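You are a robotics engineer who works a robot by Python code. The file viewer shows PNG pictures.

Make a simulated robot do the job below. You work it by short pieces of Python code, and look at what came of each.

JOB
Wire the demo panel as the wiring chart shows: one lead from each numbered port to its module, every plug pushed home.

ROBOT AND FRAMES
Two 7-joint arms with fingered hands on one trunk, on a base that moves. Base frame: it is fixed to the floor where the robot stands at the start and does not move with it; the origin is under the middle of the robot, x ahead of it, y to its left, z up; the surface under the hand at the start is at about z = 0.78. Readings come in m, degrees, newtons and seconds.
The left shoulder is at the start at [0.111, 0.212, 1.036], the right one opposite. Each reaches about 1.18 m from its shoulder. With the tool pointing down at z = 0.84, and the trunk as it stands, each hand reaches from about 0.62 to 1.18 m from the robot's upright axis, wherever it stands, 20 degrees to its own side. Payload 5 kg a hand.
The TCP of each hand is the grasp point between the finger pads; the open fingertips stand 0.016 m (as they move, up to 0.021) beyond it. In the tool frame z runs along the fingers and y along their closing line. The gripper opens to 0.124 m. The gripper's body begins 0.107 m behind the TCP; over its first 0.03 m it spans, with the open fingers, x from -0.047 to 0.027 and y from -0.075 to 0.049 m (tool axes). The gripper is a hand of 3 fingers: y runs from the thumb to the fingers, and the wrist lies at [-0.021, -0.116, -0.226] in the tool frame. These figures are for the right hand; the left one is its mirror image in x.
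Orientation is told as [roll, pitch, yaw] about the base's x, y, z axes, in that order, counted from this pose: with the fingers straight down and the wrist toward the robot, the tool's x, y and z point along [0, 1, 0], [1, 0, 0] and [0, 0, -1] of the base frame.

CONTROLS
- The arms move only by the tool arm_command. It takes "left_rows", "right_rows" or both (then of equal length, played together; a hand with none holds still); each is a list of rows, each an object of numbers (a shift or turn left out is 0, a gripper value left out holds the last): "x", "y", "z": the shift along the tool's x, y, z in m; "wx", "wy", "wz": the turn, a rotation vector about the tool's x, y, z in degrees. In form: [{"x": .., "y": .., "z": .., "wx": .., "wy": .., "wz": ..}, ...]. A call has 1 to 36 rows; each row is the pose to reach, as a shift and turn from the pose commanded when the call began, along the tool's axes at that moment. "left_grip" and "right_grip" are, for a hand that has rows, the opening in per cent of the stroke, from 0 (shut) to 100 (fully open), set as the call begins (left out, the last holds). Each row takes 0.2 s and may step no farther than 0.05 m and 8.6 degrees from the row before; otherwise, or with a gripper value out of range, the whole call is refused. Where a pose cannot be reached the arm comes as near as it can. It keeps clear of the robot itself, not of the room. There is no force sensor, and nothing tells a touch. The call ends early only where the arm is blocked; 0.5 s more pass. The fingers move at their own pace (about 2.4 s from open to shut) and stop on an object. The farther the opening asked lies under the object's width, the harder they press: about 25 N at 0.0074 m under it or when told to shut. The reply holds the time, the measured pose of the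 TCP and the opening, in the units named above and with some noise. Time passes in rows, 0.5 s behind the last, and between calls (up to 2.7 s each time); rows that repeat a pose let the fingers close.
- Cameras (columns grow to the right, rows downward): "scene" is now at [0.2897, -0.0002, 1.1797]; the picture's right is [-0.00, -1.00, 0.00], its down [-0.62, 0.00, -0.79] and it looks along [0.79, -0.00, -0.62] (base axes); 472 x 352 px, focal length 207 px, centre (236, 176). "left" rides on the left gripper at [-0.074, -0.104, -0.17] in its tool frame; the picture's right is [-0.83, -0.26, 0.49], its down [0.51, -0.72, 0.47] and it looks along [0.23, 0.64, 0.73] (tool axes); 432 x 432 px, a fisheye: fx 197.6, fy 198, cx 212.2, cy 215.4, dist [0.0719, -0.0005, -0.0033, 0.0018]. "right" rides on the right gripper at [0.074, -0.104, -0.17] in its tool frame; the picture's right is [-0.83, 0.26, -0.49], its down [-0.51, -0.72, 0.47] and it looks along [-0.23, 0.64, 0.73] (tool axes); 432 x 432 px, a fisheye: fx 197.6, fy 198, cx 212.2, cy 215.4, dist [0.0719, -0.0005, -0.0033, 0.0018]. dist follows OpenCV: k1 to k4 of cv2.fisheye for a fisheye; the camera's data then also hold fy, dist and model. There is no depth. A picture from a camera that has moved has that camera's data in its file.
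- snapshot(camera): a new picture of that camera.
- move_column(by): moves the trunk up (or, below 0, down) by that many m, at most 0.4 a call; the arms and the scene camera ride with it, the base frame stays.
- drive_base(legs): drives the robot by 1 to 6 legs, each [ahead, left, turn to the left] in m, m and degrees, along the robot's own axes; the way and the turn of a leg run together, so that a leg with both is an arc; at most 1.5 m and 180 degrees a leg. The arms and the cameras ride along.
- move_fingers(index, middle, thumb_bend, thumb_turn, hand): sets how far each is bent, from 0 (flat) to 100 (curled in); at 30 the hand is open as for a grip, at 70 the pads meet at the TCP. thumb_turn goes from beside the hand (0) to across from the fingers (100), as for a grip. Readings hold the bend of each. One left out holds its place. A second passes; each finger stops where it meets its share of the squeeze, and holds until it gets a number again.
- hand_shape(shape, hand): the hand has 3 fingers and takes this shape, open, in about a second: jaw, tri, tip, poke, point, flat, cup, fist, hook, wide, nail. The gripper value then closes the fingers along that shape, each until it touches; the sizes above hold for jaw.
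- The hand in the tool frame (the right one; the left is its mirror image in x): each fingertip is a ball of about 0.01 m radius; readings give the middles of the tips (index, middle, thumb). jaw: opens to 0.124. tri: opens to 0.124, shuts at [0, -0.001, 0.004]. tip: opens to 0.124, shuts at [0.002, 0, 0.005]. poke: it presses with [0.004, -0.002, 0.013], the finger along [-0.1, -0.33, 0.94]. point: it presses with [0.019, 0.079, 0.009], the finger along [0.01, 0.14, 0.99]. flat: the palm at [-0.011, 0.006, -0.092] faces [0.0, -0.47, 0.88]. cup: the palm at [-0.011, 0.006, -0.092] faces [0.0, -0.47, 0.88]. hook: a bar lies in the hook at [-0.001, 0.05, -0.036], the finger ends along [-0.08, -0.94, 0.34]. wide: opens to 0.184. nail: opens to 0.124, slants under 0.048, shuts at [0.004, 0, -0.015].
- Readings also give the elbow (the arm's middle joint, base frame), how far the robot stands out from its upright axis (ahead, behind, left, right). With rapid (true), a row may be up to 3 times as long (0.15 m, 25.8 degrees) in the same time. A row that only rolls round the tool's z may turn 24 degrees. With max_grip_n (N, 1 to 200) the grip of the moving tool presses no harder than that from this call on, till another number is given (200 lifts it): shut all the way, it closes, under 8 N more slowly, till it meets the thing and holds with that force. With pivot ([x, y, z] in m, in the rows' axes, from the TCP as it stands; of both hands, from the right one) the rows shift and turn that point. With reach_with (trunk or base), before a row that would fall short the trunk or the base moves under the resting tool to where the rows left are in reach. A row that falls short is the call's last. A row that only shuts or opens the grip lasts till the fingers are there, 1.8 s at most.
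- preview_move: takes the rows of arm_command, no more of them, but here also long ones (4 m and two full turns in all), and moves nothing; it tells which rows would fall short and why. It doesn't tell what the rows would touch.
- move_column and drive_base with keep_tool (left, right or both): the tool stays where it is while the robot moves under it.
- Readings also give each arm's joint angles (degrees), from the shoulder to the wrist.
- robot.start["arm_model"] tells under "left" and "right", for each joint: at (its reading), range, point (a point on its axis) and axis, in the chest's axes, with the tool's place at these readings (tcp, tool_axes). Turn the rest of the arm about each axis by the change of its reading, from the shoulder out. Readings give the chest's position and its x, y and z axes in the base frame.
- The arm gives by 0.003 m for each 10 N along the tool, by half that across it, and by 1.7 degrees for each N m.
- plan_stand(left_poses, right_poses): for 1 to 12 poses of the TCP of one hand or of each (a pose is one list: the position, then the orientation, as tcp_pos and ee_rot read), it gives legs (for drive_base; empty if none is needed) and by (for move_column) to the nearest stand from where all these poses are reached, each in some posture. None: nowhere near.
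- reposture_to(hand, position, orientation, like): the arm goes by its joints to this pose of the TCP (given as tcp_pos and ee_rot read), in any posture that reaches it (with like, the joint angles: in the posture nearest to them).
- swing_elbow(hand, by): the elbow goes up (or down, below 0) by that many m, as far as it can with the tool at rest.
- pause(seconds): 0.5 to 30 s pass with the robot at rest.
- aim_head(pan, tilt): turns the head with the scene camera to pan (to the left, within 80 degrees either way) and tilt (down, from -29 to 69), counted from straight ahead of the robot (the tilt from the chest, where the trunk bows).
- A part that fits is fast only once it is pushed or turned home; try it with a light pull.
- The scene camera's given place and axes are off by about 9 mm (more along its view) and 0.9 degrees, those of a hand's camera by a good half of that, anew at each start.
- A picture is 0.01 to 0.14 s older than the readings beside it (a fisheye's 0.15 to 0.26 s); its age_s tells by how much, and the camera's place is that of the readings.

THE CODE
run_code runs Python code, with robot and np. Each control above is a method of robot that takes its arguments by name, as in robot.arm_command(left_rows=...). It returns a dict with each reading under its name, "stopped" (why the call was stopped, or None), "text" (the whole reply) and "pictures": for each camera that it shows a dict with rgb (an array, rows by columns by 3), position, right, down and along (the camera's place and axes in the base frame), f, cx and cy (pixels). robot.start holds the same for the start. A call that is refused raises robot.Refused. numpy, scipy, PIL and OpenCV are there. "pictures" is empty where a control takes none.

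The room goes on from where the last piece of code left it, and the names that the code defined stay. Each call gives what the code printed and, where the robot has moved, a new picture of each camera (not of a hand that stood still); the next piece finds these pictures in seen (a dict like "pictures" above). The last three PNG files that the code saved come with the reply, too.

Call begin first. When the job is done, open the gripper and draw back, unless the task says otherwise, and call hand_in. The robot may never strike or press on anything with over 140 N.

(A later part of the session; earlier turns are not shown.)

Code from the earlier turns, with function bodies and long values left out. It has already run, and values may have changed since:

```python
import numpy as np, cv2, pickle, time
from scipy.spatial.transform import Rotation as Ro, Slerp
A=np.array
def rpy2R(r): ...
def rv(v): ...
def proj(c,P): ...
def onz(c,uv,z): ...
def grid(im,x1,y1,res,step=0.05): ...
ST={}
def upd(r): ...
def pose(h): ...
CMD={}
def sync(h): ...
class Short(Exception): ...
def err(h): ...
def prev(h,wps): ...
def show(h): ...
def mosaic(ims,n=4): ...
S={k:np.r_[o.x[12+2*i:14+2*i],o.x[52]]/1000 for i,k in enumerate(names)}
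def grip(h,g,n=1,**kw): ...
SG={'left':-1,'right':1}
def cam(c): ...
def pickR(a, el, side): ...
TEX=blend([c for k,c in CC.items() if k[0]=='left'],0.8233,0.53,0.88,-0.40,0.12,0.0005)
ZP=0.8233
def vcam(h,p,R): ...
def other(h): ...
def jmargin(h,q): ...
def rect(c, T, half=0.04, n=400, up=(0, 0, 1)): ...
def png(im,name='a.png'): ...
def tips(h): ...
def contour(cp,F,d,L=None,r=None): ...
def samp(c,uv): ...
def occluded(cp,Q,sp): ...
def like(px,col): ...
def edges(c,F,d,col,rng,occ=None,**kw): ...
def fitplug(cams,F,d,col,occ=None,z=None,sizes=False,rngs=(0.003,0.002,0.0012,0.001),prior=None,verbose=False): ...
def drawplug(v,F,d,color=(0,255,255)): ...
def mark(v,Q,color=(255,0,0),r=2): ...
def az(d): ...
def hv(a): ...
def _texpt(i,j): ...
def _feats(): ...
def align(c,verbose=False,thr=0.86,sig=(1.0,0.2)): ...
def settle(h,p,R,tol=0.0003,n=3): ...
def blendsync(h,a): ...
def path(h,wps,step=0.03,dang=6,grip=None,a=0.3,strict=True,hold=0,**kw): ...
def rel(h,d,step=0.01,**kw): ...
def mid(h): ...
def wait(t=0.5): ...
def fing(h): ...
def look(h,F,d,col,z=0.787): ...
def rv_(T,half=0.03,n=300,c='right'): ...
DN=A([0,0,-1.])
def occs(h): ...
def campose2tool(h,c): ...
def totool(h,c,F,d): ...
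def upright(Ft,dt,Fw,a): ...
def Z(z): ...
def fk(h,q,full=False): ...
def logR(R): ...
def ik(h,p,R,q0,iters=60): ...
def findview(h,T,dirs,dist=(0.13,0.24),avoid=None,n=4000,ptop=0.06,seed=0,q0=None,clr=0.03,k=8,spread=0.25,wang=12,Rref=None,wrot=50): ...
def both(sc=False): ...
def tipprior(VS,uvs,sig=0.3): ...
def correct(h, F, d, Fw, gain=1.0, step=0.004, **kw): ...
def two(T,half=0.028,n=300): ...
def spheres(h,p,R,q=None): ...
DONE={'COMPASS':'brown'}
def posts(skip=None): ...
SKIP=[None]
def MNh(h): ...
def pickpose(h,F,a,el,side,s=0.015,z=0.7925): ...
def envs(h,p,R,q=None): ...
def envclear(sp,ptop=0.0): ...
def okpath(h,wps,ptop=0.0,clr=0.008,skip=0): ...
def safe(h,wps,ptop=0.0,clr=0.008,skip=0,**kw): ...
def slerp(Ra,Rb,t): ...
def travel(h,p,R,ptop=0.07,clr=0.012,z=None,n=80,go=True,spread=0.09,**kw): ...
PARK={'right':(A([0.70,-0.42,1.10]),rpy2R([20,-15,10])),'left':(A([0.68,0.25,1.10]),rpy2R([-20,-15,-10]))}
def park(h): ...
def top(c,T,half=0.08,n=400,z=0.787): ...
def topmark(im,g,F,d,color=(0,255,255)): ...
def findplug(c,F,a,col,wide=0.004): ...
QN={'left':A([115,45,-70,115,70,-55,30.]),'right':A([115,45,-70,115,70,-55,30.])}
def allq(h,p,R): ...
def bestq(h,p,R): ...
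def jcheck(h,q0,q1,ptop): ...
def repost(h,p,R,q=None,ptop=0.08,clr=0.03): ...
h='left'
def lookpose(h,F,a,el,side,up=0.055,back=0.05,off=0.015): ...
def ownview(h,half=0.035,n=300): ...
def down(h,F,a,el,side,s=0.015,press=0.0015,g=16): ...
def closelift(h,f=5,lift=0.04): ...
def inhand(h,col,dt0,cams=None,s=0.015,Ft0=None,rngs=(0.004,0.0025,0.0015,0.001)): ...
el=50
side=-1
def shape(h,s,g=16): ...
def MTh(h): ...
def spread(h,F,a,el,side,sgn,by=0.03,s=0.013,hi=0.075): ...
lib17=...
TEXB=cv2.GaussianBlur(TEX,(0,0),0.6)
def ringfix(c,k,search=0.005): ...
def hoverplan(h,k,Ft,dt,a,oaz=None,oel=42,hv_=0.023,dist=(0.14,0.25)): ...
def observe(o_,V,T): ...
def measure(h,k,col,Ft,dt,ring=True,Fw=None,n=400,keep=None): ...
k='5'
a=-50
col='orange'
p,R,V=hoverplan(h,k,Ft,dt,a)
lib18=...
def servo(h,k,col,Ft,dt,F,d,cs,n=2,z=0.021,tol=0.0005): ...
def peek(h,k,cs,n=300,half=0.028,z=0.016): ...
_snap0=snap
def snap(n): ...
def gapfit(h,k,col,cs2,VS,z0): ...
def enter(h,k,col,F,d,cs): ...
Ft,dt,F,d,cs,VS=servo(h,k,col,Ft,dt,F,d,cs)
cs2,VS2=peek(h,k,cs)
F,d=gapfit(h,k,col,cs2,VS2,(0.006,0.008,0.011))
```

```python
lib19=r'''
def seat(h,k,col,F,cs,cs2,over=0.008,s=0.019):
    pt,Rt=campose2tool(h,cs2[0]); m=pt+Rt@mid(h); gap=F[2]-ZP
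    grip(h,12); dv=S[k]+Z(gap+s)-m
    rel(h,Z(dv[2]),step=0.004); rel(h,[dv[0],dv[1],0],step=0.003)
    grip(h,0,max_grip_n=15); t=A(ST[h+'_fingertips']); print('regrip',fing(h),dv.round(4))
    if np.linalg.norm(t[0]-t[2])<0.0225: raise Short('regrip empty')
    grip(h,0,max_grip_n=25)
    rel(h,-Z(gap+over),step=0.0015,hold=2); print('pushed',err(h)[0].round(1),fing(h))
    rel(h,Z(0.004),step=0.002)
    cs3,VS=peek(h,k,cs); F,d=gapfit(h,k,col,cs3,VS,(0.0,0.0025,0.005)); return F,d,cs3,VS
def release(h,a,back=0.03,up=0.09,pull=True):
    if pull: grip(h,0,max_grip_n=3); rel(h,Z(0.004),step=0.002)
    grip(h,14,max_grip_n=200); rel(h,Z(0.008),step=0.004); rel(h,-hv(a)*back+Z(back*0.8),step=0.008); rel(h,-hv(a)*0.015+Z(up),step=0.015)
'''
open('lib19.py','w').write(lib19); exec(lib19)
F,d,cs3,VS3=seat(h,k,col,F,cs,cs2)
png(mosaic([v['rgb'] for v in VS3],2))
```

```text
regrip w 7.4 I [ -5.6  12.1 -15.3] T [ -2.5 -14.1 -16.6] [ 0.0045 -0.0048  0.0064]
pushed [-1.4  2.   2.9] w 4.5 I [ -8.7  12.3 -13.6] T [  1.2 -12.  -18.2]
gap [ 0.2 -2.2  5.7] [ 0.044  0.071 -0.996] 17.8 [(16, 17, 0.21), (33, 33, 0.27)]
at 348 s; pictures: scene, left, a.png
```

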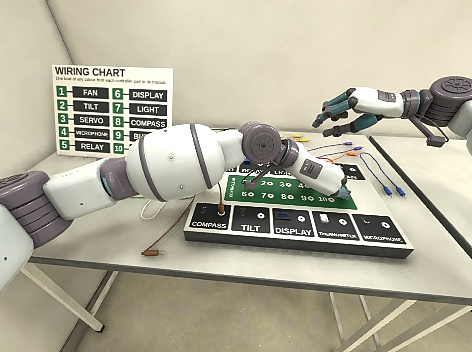

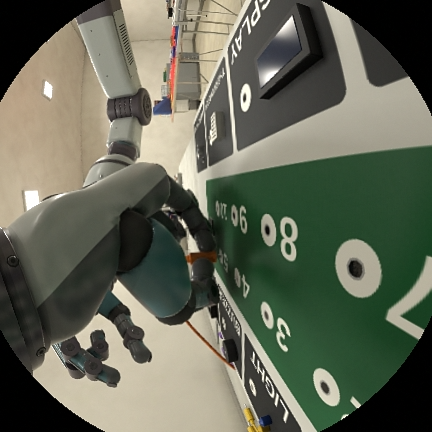

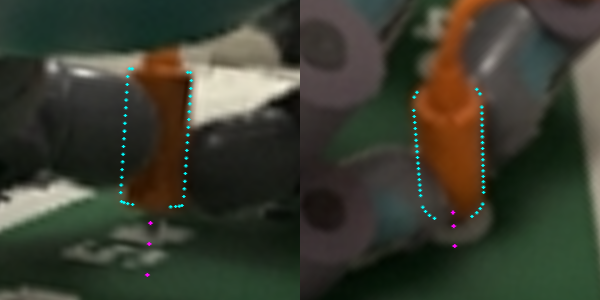

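```python
lib20=r'''
def MC(h): return A([0.0042*SG[h],-0.0005,-0.0157])
def seat(h,k,col,F,cs,cs2,over=0.007,s=0.030,f=15,g=13):
    pt,Rt=campose2tool(h,cs2[0]); m=pt+Rt@MC(h); gap=F[2]-ZP
    grip(h,g,max_grip_n=200); dv=S[k]+Z(gap+s)-m
    rel(h,Z(dv[2]),step=0.004); rel(h,[dv[0],dv[1],0],step=0.003)
    grip(h,0,max_grip_n=f); print('regrip',fing(h),dv.round(4))
    csx,VSx=peek(h,k,cs,z=0.02)
    rel(h,-Z(gap+over),step=0.0015,hold=2); print('pushed',err(h)[0].round(1),fing(h))
    cs3,VS=peek(h,k,cs,z=0.02); F,d=gapfit(h,k,col,cs3,VS,(0.0,0.0025,0.005)); return F,d,cs3,VSx+VS
'''
open('lib20.py','w').write(lib20); exec(lib20)
F,d,cs3,VS3=seat(h,k,col,F,cs,cs3)
png(mosaic([v['rgb'] for v in VS3],4))
```

```text
regrip w 1.6 I [ -7.3   8.4 -14.7] T [ -1.7 -11.5 -16.7] [ 0.0014 -0.0016  0.021 ]
pushed [-2.4 -0.7  7.9] w 1.0 I [ -7.3   8.4 -14.7] T [ -1.7 -11.5 -16.7]
gap [-0.2 -1.7 -0.5] [-0.013  0.243 -0.97 ] 22.9 [(36, 36, 0.22), (32, 33, 0.35)]
at 357 s; pictures: scene, left, a.png
```

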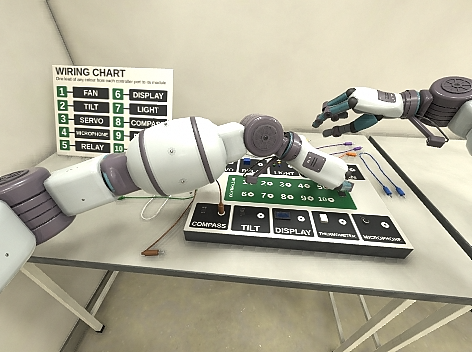

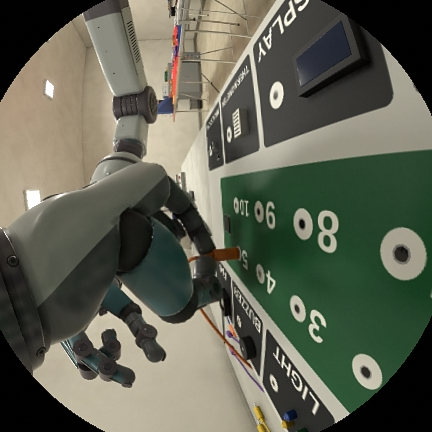

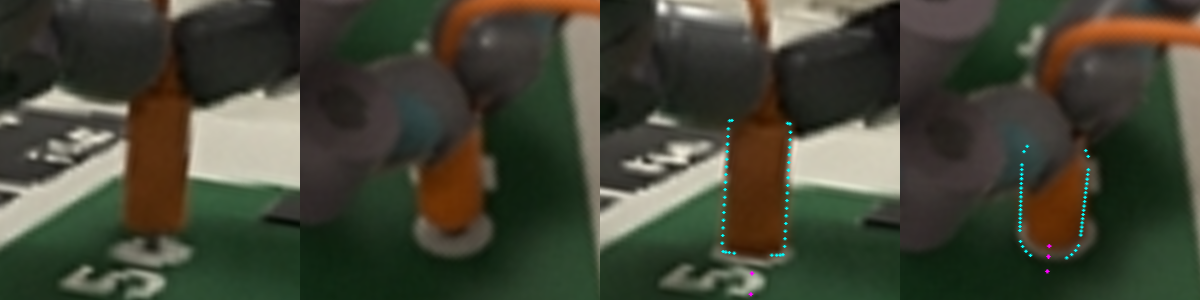

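```python
lib21=r'''
def zscan(cams,k,col,occ=None):
    out=[]
    for c in cams:
        zs=np.arange(-0.002,0.0161,0.00025); sc=[]
        for z in zs:
            Q,N=contour(c['position'],S[k]+Z(z),DN); Q,N=Q[32:],N[32:]; ok=~occluded(c['position'],Q,occ)
            i,o=samp(c,proj(c,Q+N*0.0006)),samp(c,proj(c,Q-N*0.0006)); i2,o2=samp(c,proj(c,Q+N*0.0015)),samp(c,proj(c,Q-N*0.0015))
            sc.append((np.linalg.norm(i-o,axis=-1)*like(i2,col)*(1.05-like(o2,col))*ok).sum())
        out.append(round(float(zs[np.argmax(sc)]*1000),1))
    return out
def letgo(h,k,col,a,cs,back=0.022):
    rel(h,Z(0.009),step=0.003); grip(h,14,max_grip_n=200); rel(h,-hv(a)*back+Z(0.012),step=0.006)
    cs4,VS=peek(h,k,cs); print('final gap',zscan(cs4,k,col,occs(h)))
    for v in VS: drawplug(v,S[k],DN)
    return VS
def away(h,a,up=0.09):
    rel(h,-hv(a)*0.02+Z(0.015),step=0.01); rel(h,-hv(a)*0.01+Z(up),step=0.015)
'''
open('lib21.py','w').write(lib21); exec(lib21)
VS=letgo(h,k,col,a,cs); png(mosaic([v['rgb'] for v in VS],2))
```

```text
final gap [1.5, 0.5]
at 360 s; pictures: scene, left, a.png
```

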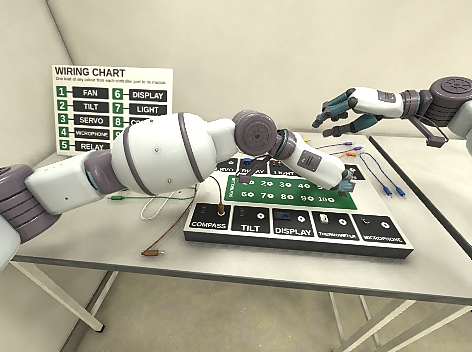

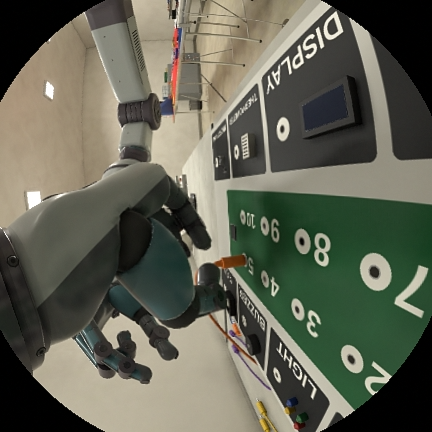

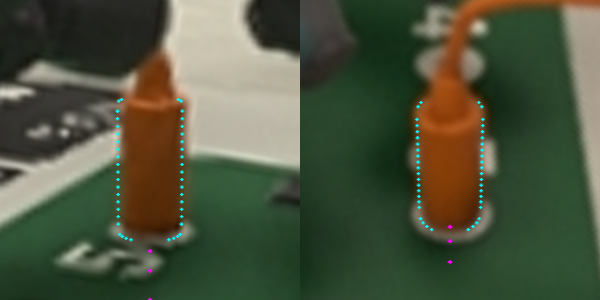

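```python
DONE['5']='orange'; SKIP[0]=None
away(h,a); park('right'); wait(0.6)
c=align(cam(snap('right'))); print(c['al'])
im,g=top(c,(0.92,-0.33),0.2,600); png(grid(im,*g))
```

```text
(77, 0.05, array([ 0.73, -1.28,  1.67, -0.17, -0.18, -0.  ]))
at 367 s; pictures: scene, right, left, a.png
```

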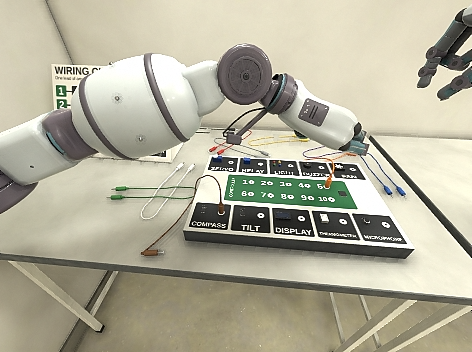

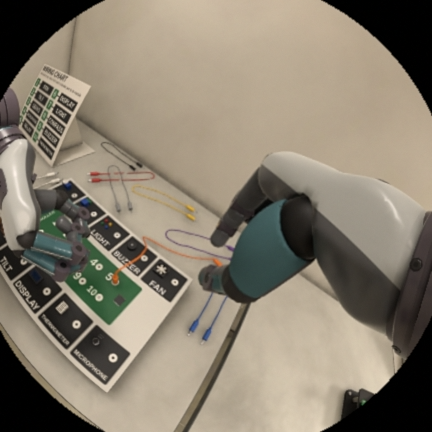

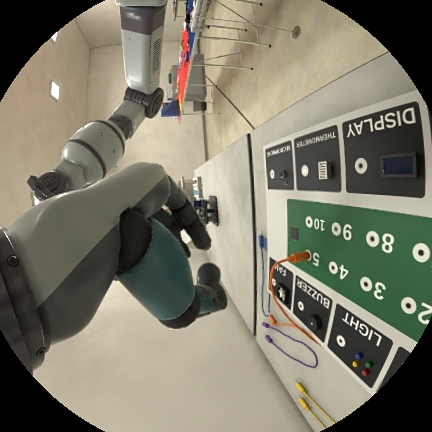

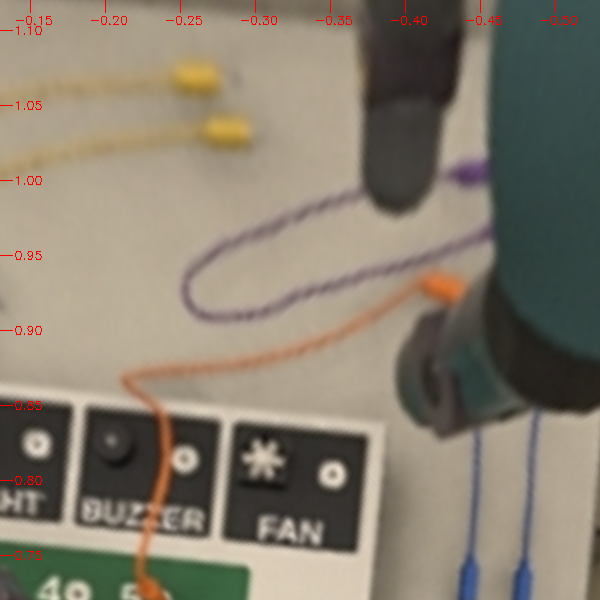

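```python
lib22=r'''
def approach(h,col,F,a,el,side,half=0.07,**kw):
    p,R=lookpose(h,F,a,el,side,**kw); travel(h,p+Z(0.075),R,ptop=0.06); safe(h,[(p,R)],step=0.02); wait(0.7); c=cam(snap(h))
    im,g=top(c,A(F)[:2]-hv(a)[:2]*0.012,half,300); F,d,info=findplug(c,F,a,col); print(col,F,round(az(d),1),info); topmark(im,g,F,d)
    return F,az(d),im,info
def take(h,col,F,a,el,side,**kw):
    down(h,F,a,el,side,**kw); v0=ownview(h)['rgb']
    if not closelift(h): png(mosaic([v0,ownview(h)['rgb']],2)); raise Short('no plug in the pinch')
    dt0=A([side*np.sin(np.radians(el+2)),0,np.cos(np.radians(el+2))])
    Ft,dt,v=inhand(h,col,dt0); return Ft,dt,[v0,v['rgb']]
'''
open('lib22.py','w').write(lib22); exec(lib22)
F,a,im,info=approach(h,col,(0.925,-0.44),-108,el,side,back=0.06); png(im)
```

```text
orange [ 0.9239 -0.4415  0.787 ] -106.6 [(44, 44, 0.24)]
at 374 s; pictures: scene, left, a.png
```

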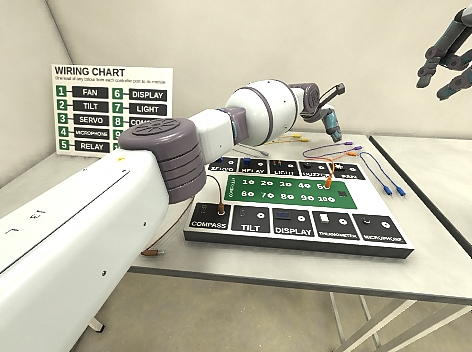

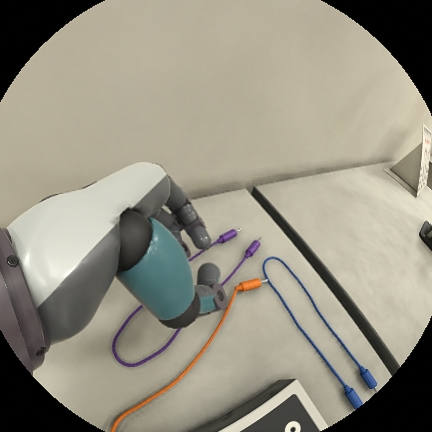

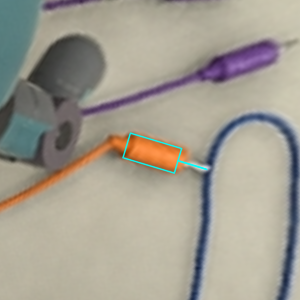

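```python
lib23=r'''
def bring(h,k,col,Ft,dt,a,up=0.07,via=None,hz=0.075,**kw):
    p,R,V=hoverplan(h,k,Ft,dt,a,**kw)
    if up: rel(h,Z(up),step=0.015)
    for w in (via or []): travel(h,w[0],pose(h)[1] if w[1] is None else (R if isinstance(w[1],str) else w[1]),ptop=0.05,step=0.02)
    travel(h,p+Z(hz),R,ptop=0.05,step=0.02); print(fing(h))
    t=A(ST[h+'_fingertips'])
    if np.linalg.norm(t[0]-t[2])<0.0225: raise Short('plug lost')
    safe(h,[(p+Z(0.025),R)],step=0.015,clr=0.003)
    observe(other(h),V,S[k]); path(h,[(p,R)],step=0.008)
    return measure(h,k,col,Ft,dt,n=300)
def enter(h,k,col,F,d,cs):
    t=F+d*0.014; dxy=S[k]-t; dxy[2]=0
    rel(h,dxy*0.7-Z(F[2]-ZP-0.016),step=0.003); rel(h,-Z(0.0045),step=0.0015); grip(h,0,max_grip_n=10); rel(h,-Z(0.005),step=0.0015)
    cs2,VS=peek(h,k,cs); F,d=gapfit(h,k,col,cs2,VS,(0.0075,0.0105,0.0135)); print(fing(h)); return F,d,cs2,VS
def M4(*L): png(mosaic([v['rgb'] if isinstance(v,dict) else v for l in L for v in l],4))
'''
open('lib23.py','w').write(lib23); exec(lib23)
Ft,dt,ims=take(h,col,F,a,el,side)
k='RELAY'; a=-55
F,d,cs,VS=bring(h,k,col,Ft,dt,a,via=[(A([0.92,-0.2,0.91]),None)]); M4(ims,VS)
```

```text
down [-1.  -0.2  0.1] w 19.7 I [ -5.   20.2 -14. ] T [ -1.9 -20.5 -16.3] [0.7912 0.791 ]
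shut [-1.   0.1  0.4] w 5.2 I [ -5.2  11.  -13.7] T [ -3.4 -15.1 -17.5] [0.7914 0.7932]
lift w 5.2 I [ -5.2  11.  -13.7] T [ -1.2 -14.3 -16.4]
inhand [-10.9  -2.   -3.2] [-0.775 -0.112  0.622] ang 51.5 s 13.4 [(19, 19, 0.31)]
home clearance {'table': 39, 'wall': 273, 'panel': -2, 'chart': 55, 'posts': -4, 'toy': 684} q [ 142.   31. -116.   88.   -5.   42.   32.]
w 5.2 I [ -5.2  11.  -13.7] T [ -1.2 -14.3 -16.4]
observer az -104 el 50 d 0.161
F [ 1.9  0.6 22.5] tip [1.8 0.8 8.5] d [-0.007  0.009 -1.   ] [(14, 18, 0.32), (17, 21, 0.2)] [(62, (0.7, np.float64(1.4), np.float64(-0.2))), (15, (0.95, np.float64(0.0), np.float64(0.0)))]
at 399 s; pictures: scene, right, left, a.png
```

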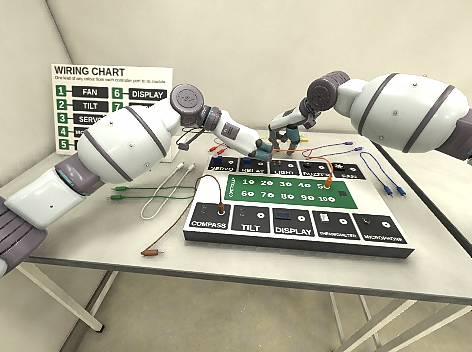

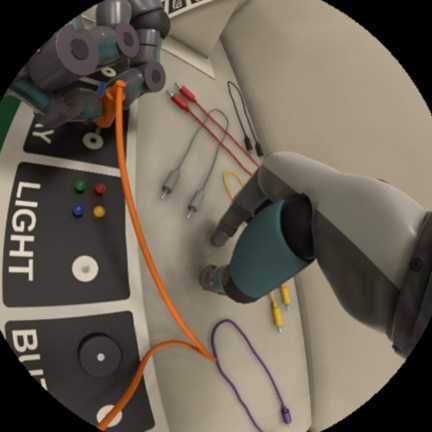

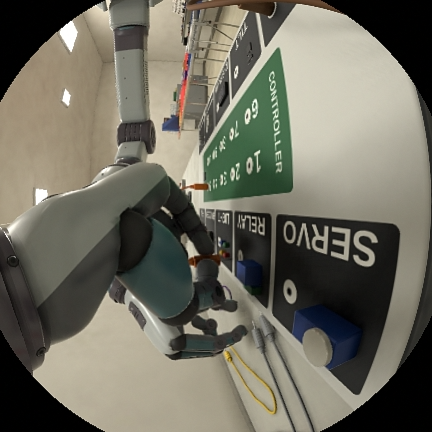

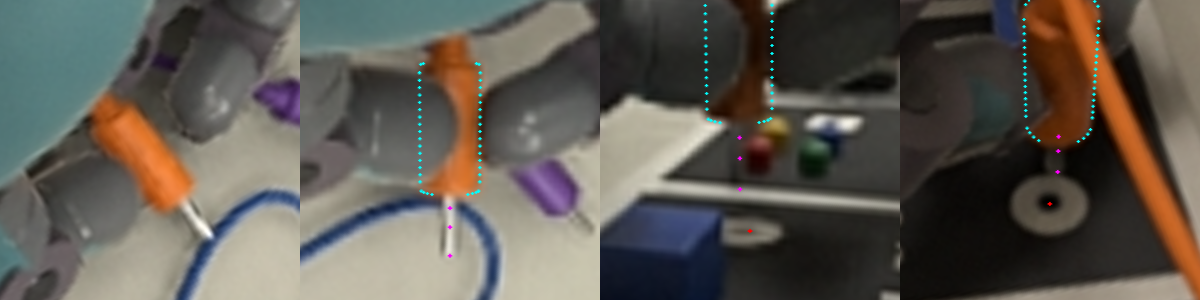

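```python
lib24=r'''
_rf0=ringfix
def ringfix(c,k,search=0.005):
    d=_rf0(c,k,search); d['rf']=tuple(float(x) for x in d['rf'])
    if c.get('al',[0])[0]>=12 and d['rf'][0]<0.88: d['position']=c['position']
    return d
'''
open('lib24.py','w').write(lib24); exec(lib24)
F,d,cs,VS=measure(h,k,col,Ft,dt,n=300)
Ft,dt,F,d,cs,VS=servo(h,k,col,Ft,dt,F,d,cs,tol=0.0007)
F,d,cs2,VS2=enter(h,k,col,F,d,cs); M4(VS,VS2)
```

```text
F [ 1.7  0.1 23. ] tip [1.6 0.6 9. ] d [-0.001  0.037 -0.999] [(20, 20, 0.26), (21, 22, 0.15)] [(62, (0.7, 1.2, -0.2)), (15, (0.95, 0.0, 0.0))]
F [ 0.7  0.6 21.1] tip [0.7 0.6 7.1] d [-0.003  0.002 -1.   ] [(20, 20, 0.18), (21, 22, 0.23)] [(57, (0.79, 1.4, -0.2)), (15, (0.92, 0.0, 0.2))]
F [-1.1 -0.1 20.6] tip [-1.2 -0.3  6.6] d [-0.01  -0.009 -1.   ] [(20, 20, 0.22), (21, 23, 0.28)] [(56, (0.85, 1.4, -0.2)), (15, (0.89, 0.2, 0.2))]
gap [-0.   0.4  8.4] [ 0.001  0.012 -1.   ] 13.6 [(12, 12, 0.3), (22, 25, 0.22)]
w 3.9 I [ -5.2  11.  -13.7] T [ -1.2 -14.3 -16.4]
at 407 s; pictures: scene, left, a.png
```

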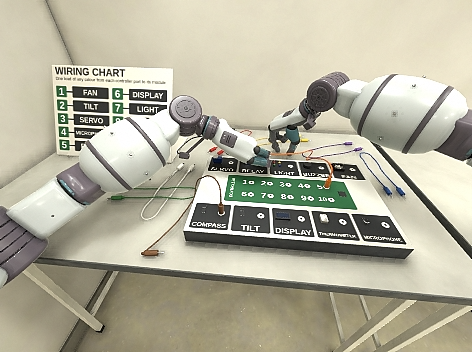

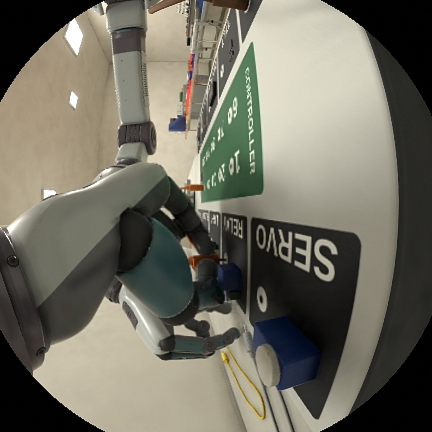

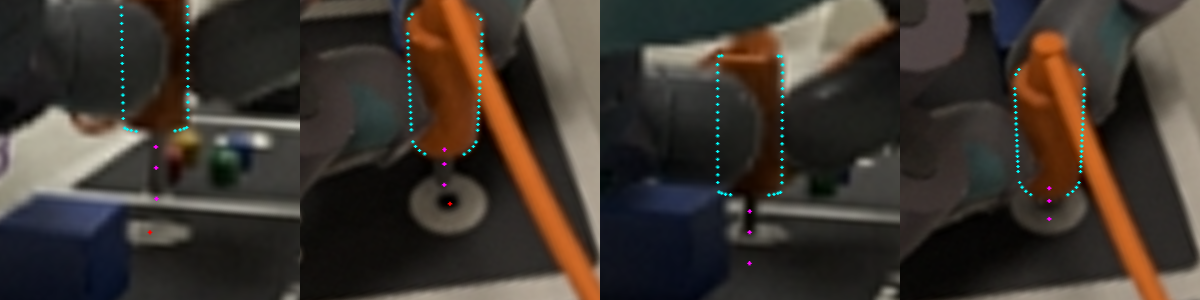

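```python
F,d,cs3,VS3=seat(h,k,col,F,cs,cs2,over=0.006,s=0.031)
VS=letgo(h,k,col,a,cs); M4(VS3[2:],VS)
```

```text
regrip w 1.1 I [ -5.9   8.1 -15.4] T [ -1.7 -13.7 -15.9] [ 0.004  -0.0051  0.0191]
pushed [-0.9 -1.8  7.4] w 0.0 I [ -5.9   8.1 -15.4] T [  0.5 -13.7 -15.2]
gap [-0.5 -1.2 -1.4] [-0.011  0.078 -0.997] 15.8 [(32, 32, 0.31), (24, 29, 0.34)]
final gap [1.0, 2.3]
at 419 s; pictures: scene, left, a.png
```

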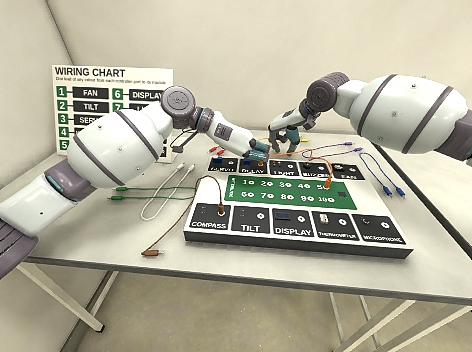

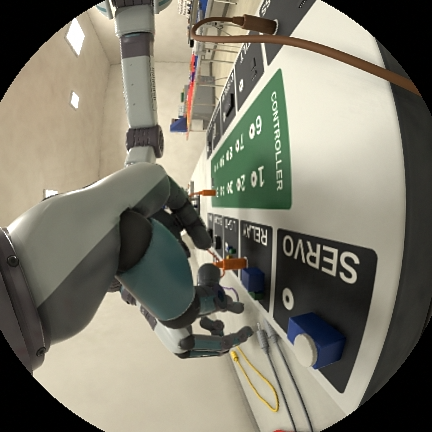

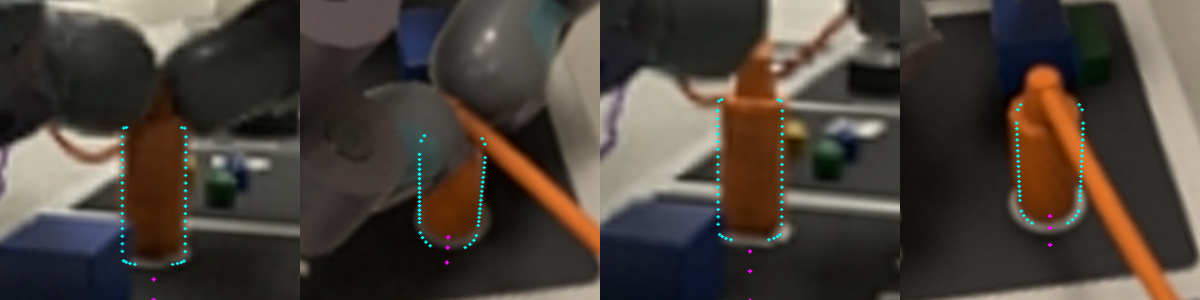

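```python
DONE['RELAY']='orange'; SKIP[0]=None
away(h,a)
p,R=pose('right'); safe('right',[(p+A([-0.02,-0.1,0.08]),R)]); park('right'); park('left')
r=upd(robot.drive_base(legs=[[0,-0.15,0]])); print(r['stopped'],ST['robot x, y, heading']); show('left'); show('right')
wait(1.0); sync('left'); sync('right')
for hh in PARK: PARK[hh]=(PARK[hh][0]+A([0,-0.15,0]),PARK[hh][1])
for n_ in('left','right'):
    c=cam(snap(n_)); ca=align(c); print(ca['al'],ca['position']-c['position'])
```

```text
None [0.0013, -0.1498, -0.0]
left [0.6804, 0.1022, 1.0989] [-20.0, -15.3, -10.3] w 0.0173 q [129.2, 74.5, -59.9, 122.4, 87.3, -63.8, 46.4] elb [0.2649, 0.5131, 1.0657] chest [0.0917, -0.1481, 1.0569]
right [0.6999, -0.5266, 1.0793] [9.6, -10.0, 10.0] w 0.023 q [133.2, 79.2, -65.5, 113.4, 90.1, -70.3, 29.4] elb [0.2271, -0.8244, 1.0725] chest [0.0917, -0.1481, 1.0569]
(130, 0.04, array([ 1.4 , -1.06,  0.15,  0.09, -0.03,  0.03])) [ 0.0001 -0.0017  0.0004]
(71, 0.05, array([ 0.08, -1.34,  0.97, -0.02, -0.07,  0.  ])) [0.0015 0.0007 0.0003]
at 434 s; pictures: scene, right, left
```

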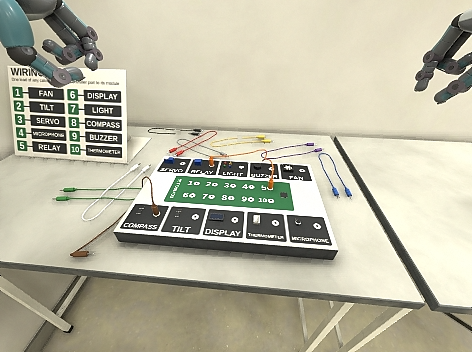

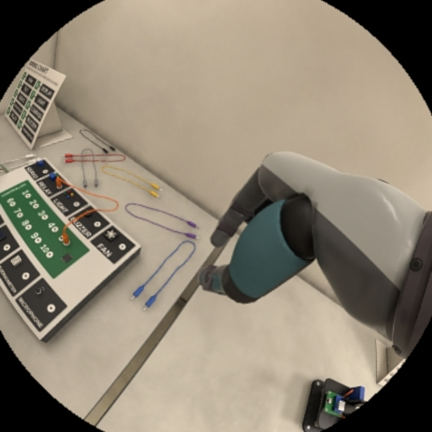

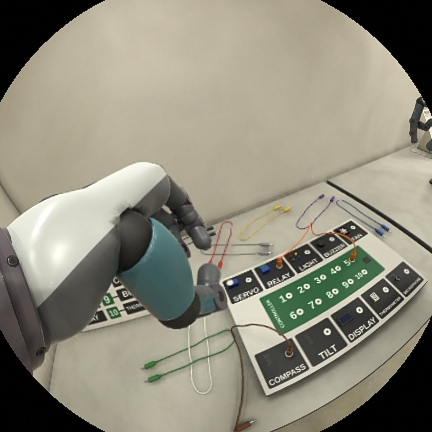

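```python
lib25=r'''
def spread(h,F,a,el,side,sgn,by=0.028,s=0.013,hi=0.075,shift=(0,0,0)):
    R=pickR(a,el,side); G=A(F)-hv(a)*s; G[2]=0.7942; p=G-R@MTh(h)-R[:,1]*sgn*0.0015; shift=A(shift,float)
    path(h,[(p+Z(hi)+shift,R)],step=0.02); shape(h,'tip',15)
    path(h,[(p+Z(0.04),R),(p+Z(0.015),R)],step=0.015); path(h,[(p,R)],step=0.005,hold=1); print('spread',err(h)[0].round(1),tips(h)[[0,2],2])
    for i in(1,2,3): rel(h,R[:,1]*sgn*by/6,step=by/12,grip=15+by*i/3/0.00124)
    rel(h,Z(0.02),step=0.007); rel(h,Z(hi-0.02)+shift,step=0.02); shape(h,'nail',16)
def relook(h,col,F,a,el,side,half=0.07,**kw):
    p,R=lookpose(h,F,a,el,side,**kw); safe(h,[(p,R)],step=0.02,clr=0.002); wait(0.7); c=cam(snap(h))
    im,g=top(c,A(F)[:2]-hv(a)[:2]*0.012,half,300); F,d,info=findplug(c,F,a,col); print(col,F,round(az(d),1),info); topmark(im,g,F,d)
    return F,az(d),im,info
def approach(h,col,F,a,el,side,half=0.07,**kw):
    p,R=lookpose(h,F,a,el,side,**kw); travel(h,p+Z(0.075),R,ptop=0.06); return relook(h,col,F,a,el,side,half,**kw)
def lookpose(h,F,a,el,side,up=0.055,back=0.06,off=0.015):
    p,R=pickpose(h,np.r_[A(F)[:2],0.787],a,el,side); return p+Z(up)+R[:,1]*off-hv(a)*back,R
'''
open('lib25.py','w').write(lib25); exec(lib25)
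PARK['right']=(A([0.70,-0.48,1.09]),rpy2R([10,-10,10])); park('right')
col='purple'
F,a,im,info=approach(h,col,(1.006,-0.464),-83,el,side,off=-0.01)
print(envs(h,*pickpose(h,F,a,el,side)))
png(im)
```

```text
purple [ 1.0061 -0.4621  0.787 ] -86.3 [(44, 44, 0.21)]
{'table': 1, 'wall': 19, 'panel': 77, 'chart': 456, 'posts': 77, 'toy': 339}
at 442 s; pictures: scene, right, left, a.png
```

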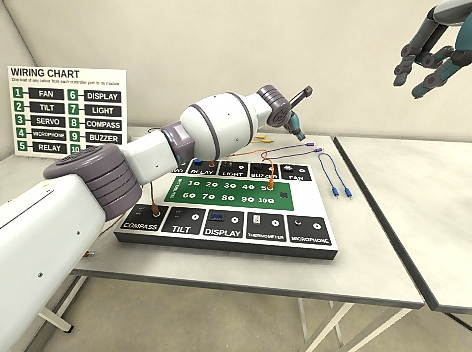

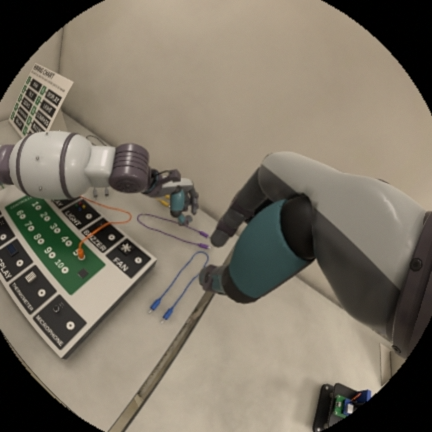

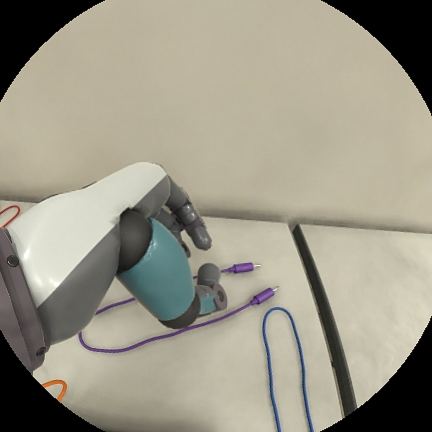

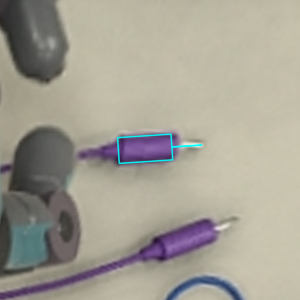

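```python
Ft,dt,ims=take(h,col,F,a,el,side,s=0.016)
k='4'; a=-50
F,d,cs,VS=bring(h,k,col,Ft,dt,a,up=0.09,via=[(A([0.82,-0.36,0.93]),None)]); M4(ims,VS)
```

```text
down [ 1.1  2.4 -0.1] w 19.3 I [ -5.4  19.8 -13.9] T [ -3.7 -20.4 -17.5] [0.7912 0.7929]
shut [ 1.1  2.  -0.5] w 7.4 I [ -5.9  11.9 -14.5] T [ -2.4 -15.7 -16.6] [0.7916 0.791 ]
lift w 5.2 I [ -6.4  11.1 -14.5] T [ -2.  -15.3 -16.5]
inhand [-12.7  -1.9  -0.9] [-0.781 -0.065  0.621] ang 51.6 s 15.7 [(23, 24, 0.18)]
home clearance {'table': 44, 'wall': 364, 'panel': 2, 'chart': 215, 'posts': 17, 'toy': 568} q [ 105.   43.  -65.  109.  113.  -50. -103.]
w 3.6 I [ -6.4  11.1 -14.5] T [ -2.3 -15.4 -16. ]
observer az -96 el 43 d 0.214
F [-0.1  1.4 23.1] tip [-1.7  3.8  9.4] d [-0.115  0.172 -0.978] [(20, 20, 0.23), (31, 31, 0.26)] [(69, (0.96, 0.2, 0.0)), (36, (0.83, 0.0, -0.2))]
at 468 s; pictures: scene, right, left, a.png
```

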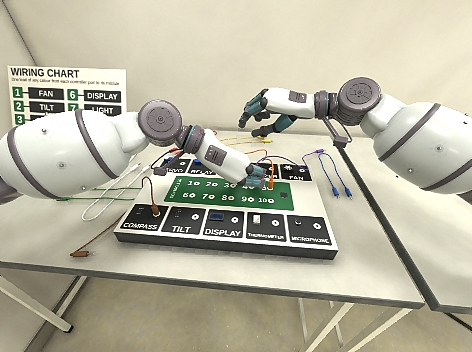

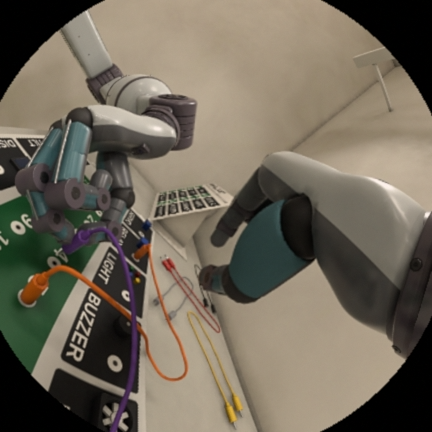

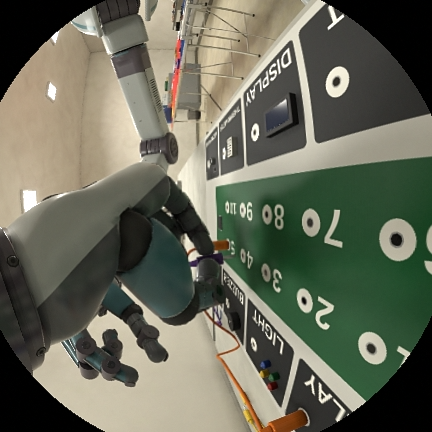

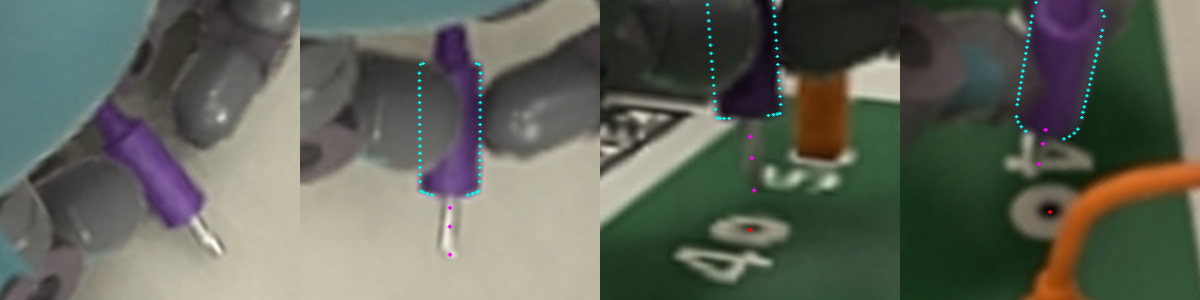

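```python
Ft,dt=totool(h,cs[0],F,d); print(Ft,dt,np.degrees(np.arccos(dt[2])))
for t in(0,3,6,9):
    p,R=upright(Ft,dt,S[k]+Z(0.006),a); Q=rv(np.cross(Z(1),hv(a))*t); p=S[k]+Q@(p-S[k]); R=Q@R
    sp=spheres(h,p,R); e=envclear(sp); print(t,vcam(h,p,R)['position']-S[k],'panel',(e['panel']*1000).round()[[0,2,6,8,9,18,19,20,21,22,24]],'posts',e['posts'].min().round(3))
```

```text
[-0.0143 -0.0017 -0.0019] [-0.8897 -0.0957  0.4464] 63.48768379556089
0 [-0.0509  0.195   0.0204] panel [12. 13. 10. 13.  4. 32. 41. 59. -1. 35. 76.] posts 0.024
3 [-0.0501  0.194   0.0299] panel [12. 14. 10. 14.  5. 36. 46. 66.  9. 45. 86.] posts 0.023
6 [-0.0489  0.1926  0.0393] panel [12. 14. 11. 15.  6. 39. 51. 73. 19. 56. 96.] posts 0.022
9 [-0.0474  0.1908  0.0486] panel [ 12.  14.  11.  15.   7.  43.  56.  79.  29.  66. 105.] posts 0.021
at 468 s; pictures: none, as the robot has not moved
```

```python
lib26=r'''
def correct(h,F,d,Tw,dn=DN,step=0.004):
    # turn the plug to dn and carry its pin tip to Tw
    Q=Ro.from_rotvec(np.cross(d,dn)).as_matrix(); p,R=CMD[h]; T=F+d*0.014
    return path(h,[(A(Tw)+Q@(p-T),Q@R)],step=step,dang=3,a=0)
def leanfor(h,k,Ft,dt,a,need=0.010):
    for t in range(0,9):
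        p,R=upright(Ft,dt,S[k]+Z(0.006),a); Q=rv(np.cross(Z(1),hv(a))*t); e=envclear(spheres(h,S[k]+Q@(p-S[k]),Q@R)[17:])
        c=min(e[x].min() for x in('panel','posts','table','chart'))
        if c>=need: return t,Q@DN
    raise Short('no room for the camera %.3f'%c)
def servo(h,k,col,a,F,d,cs,n=2,z=0.007,tol=0.0009):
    VS=None
    for i in range(n):
        Ft,dt=totool(h,cs[0],F,d); t,dn=leanfor(h,k,Ft,dt,a); print('in-hand %.1f lean %d'%(np.degrees(np.arccos(dt[2])),t)); correct(h,F,d,S[k]+Z(z),dn)
        F,d,cs,VS=measure(h,k,col,Ft,dt,n=300)
        if np.linalg.norm((F+d*0.014-S[k])[:2])<tol and np.linalg.norm(d-dn)<0.04: break
    return F,d,cs,VS
'''
open('lib26.py','w').write(lib26); exec(lib26)
F,d,cs,VS=servo(h,k,col,a,F,d,cs)
F,d,cs2,VS2=enter(h,k,col,F,d,cs); M4(VS,VS2)
```

```text
in-hand 63.5 lean 4
F [ 1.9  0.3 20.3] tip [1.4 0.7 6.3] d [-0.035  0.033 -0.999] [(21, 21, 0.28), (32, 32, 0.32)] [(54, (0.93, 0.6, -0.2)), (38, (0.81, 0.0, -0.2))]
in-hand 62.1 lean 2
F [-0.3 -0.9 20.9] tip [-0.8 -1.1  6.9] d [-0.037 -0.015 -0.999] [(20, 20, 0.35), (31, 32, 0.34)] [(53, (0.93, 0.4, -0.2)), (38, (0.8, 0.0, -0.2))]
gap [ 1.1 -1.7  9.6] [-0.01   0.014 -1.   ] 19.7 [(21, 21, 0.22), (31, 34, 0.29)]
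w 3.6 I [ -6.4  11.1 -14.5] T [ -1.7 -14.4 -16. ]
at 477 s; pictures: scene, left, a.png
```

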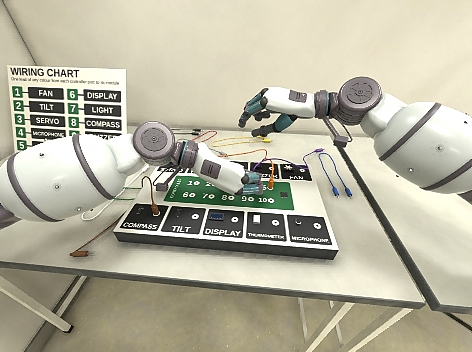

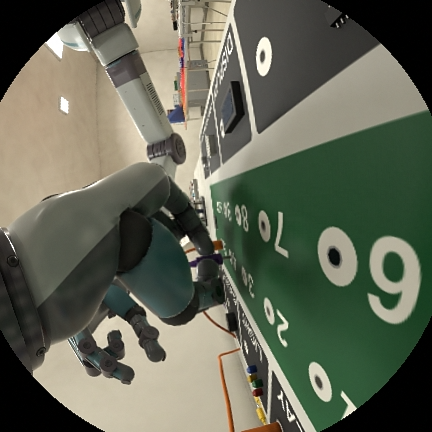

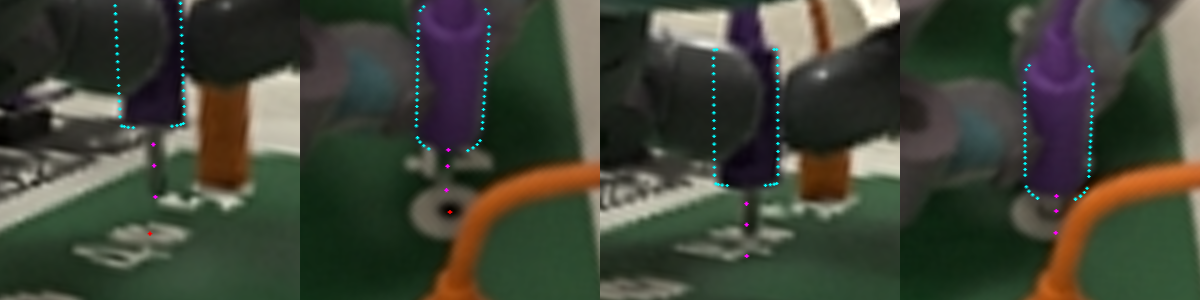

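```python
rel(h,A([-0.0006,0.001,0]),step=0.002); rel(h,Z(-0.0025),step=0.0015)
cs2,VS2=peek(h,k,cs); F,d=gapfit(h,k,col,cs2,VS2,(0.006,0.008,0.0105))
assert F[2]-ZP<0.0105
F,d,cs3,VS3=seat(h,k,col,F,cs,cs2,over=0.005,s=0.031)
VS=letgo(h,k,col,a,cs); M4(VS3[2:],VS)
```

```text
gap [ 0.8 -0.   6.9] [ 0.006  0.032 -0.999] 18.1 [(18, 18, 0.34), (32, 33, 0.31)]
regrip w 3.6 I [ -5.3  10.  -14.5] T [ -1.9 -13.5 -16.8] [ 0.0049 -0.0059  0.0162]
pushed [-0.1  0.3  7.1] w 1.0 I [ -7.1   8.6 -15. ] T [ -0.9 -11.6 -16.9]
gap [-0.1  1.2  1.5] [-0.052  0.429 -0.902] 17.2 [(37, 37, 0.23), (31, 33, 0.34)]
final gap [0.7, 1.3]
at 492 s; pictures: scene, left, a.png
```

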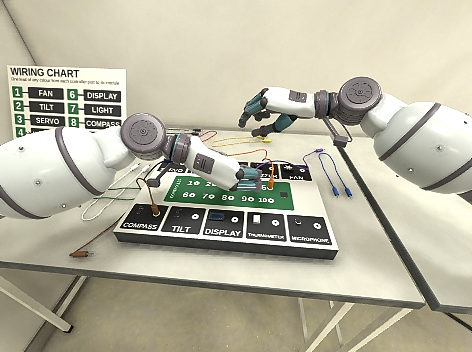

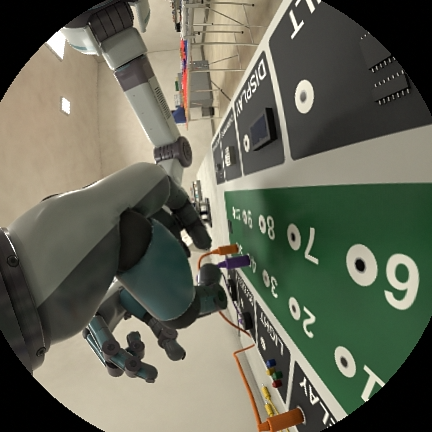

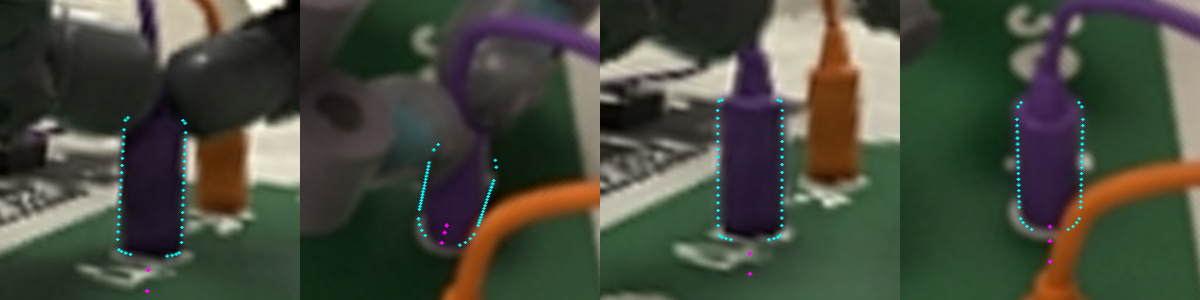

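```python
lib27=r'''
def finish(h,k,col,a,parkother=True):
    DONE[k]=col; SKIP[0]=None; away(h,a); o_=other(h)
    if parkother:
        p,R=pose(o_)
        try: safe(o_,[(p+A([-0.01,-0.06*SG[o_],0.06]),R)])
        except Short: pass
        park(o_)
    pickle.dump(DONE,open('done.pkl','wb'))
def survey(cn,T,half=0.2,n=500):
    wait(0.6); c=align(cam(snap(cn))); im,g=top(c,T,half,n); return grid(im,*g)
'''
open('lib27.py','w').write(lib27); exec(lib27)
finish(h,k,col,a)
png(survey('right',(0.85,-0.38)))
```

```text
at 500 s; pictures: scene, right, left, a.png
```

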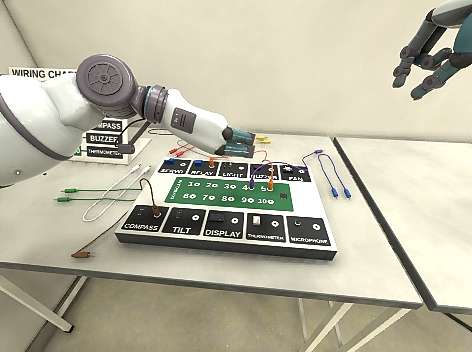

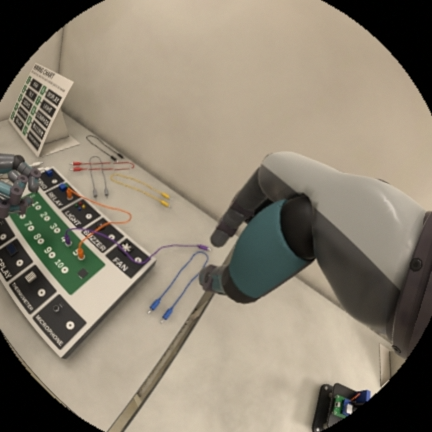

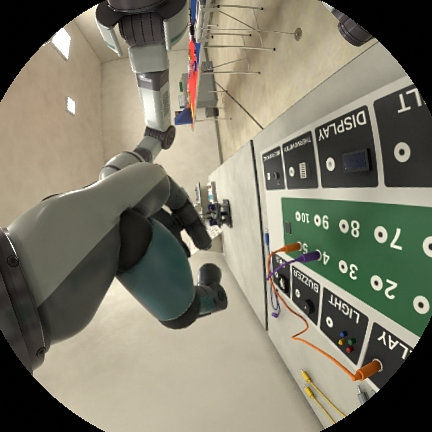

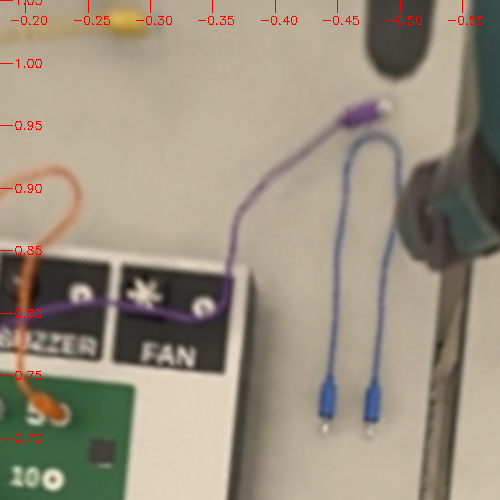

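```python
F,a,im,info=approach(h,col,(0.965,-0.482),-72,el,side)
assert info[0][0]>34
down(h,F,a,el,side,s=0.016,g=14); M4([im,ownview(h)])
```

```text
purple [ 0.9613 -0.482   0.787 ] -71.9 [(44, 44, 0.16)]
down [ 0.4 -1.6 15.5] w 16.2 I [ -5.9  19.2 -14.7] T [ -3.2 -20.2 -16.5] [0.8079 0.8071]
at 514 s; pictures: scene, right, left, a.png
```

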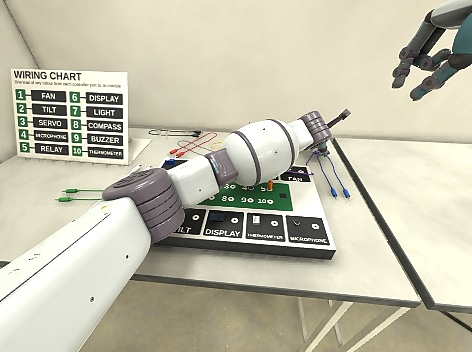

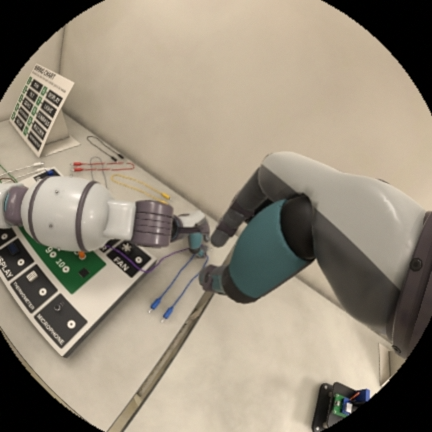

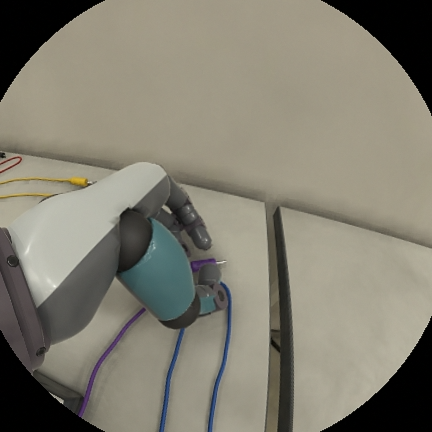

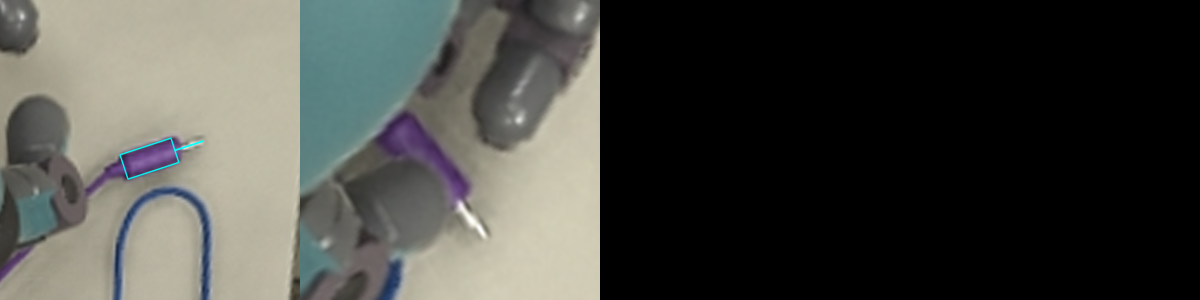

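```python
show(h); print(err(h),ST['chest axes']); q=A(ST[h+'_joint angles']); p,R=pose(h)
sp=spheres(h,p,R,q); e=envclear(sp)
for kk in('panel','posts','table'): print(kk,(e[kk]*1000).round()[-12:])
print(fk(h,q,True)[2])
rel(h,Z(0.05),step=0.01); print(err(h)); show(h)
print(prev(h,[(CMD[h][0]-Z(0.05),CMD[h][1])])['text'][:400])
```

```text
left [0.9596, -0.4755, 0.7927] [-40.5, -0.7, 18.1] w 0.0162 q [109.9, -1.5, -73.8, 64.3, 29.1, -56.9, 103.4] elb [0.5644, 0.0135, 0.9104] chest [0.0871, -0.1493, 1.0614]
(array([ 0.3647, -1.5601, 15.5021]), np.float64(0.86)) [[0.791, -0.0001, -0.6118], [0.0004, 1.0, 0.0004], [0.6118, -0.0005, 0.791]]
panel [ 79.  75.  56. 152. 150. 129.  76.  74.  51.  36.  29.  19.]
posts [127. 107.  75. 178. 167. 137.  66.  56.  18.  39.  29.   9.]
table [ 57.  59.  86. 176. 185. 168. 117. 115.  93.  77.  70.  61.]
[[ 0.103  -0.0214  1.0492]
 [ 0.103   0.0624  1.0492]
 [ 0.2396  0.0587  1.0053]
 [ 0.5605  0.0154  0.9126]
 [ 0.6565 -0.0945  0.9144]
 [ 0.7969 -0.3577  0.9484]
 [ 0.8377 -0.3745  0.9155]]
(array([ 0.8647,  0.0399, -1.7979]), np.float64(0.13))
left [0.9601, -0.4739, 0.8254] [-40.0, 0.0, 18.2] w 0.0162 q [112.1, -1.2, -72.6, 65.7, 31.7, -60.1, 102.1] elb [0.5706, 0.0189, 0.9306] chest [0.0915, -0.1498, 1.0616]
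every row is in reach
left fingertips at the last pose, as now bent (base frame): [[0.976, -0.462, 0.793], [0.941, -0.431, 0.813], [0.938, -0.472, 0.792]]
at 517 s; pictures: scene, right, left
```

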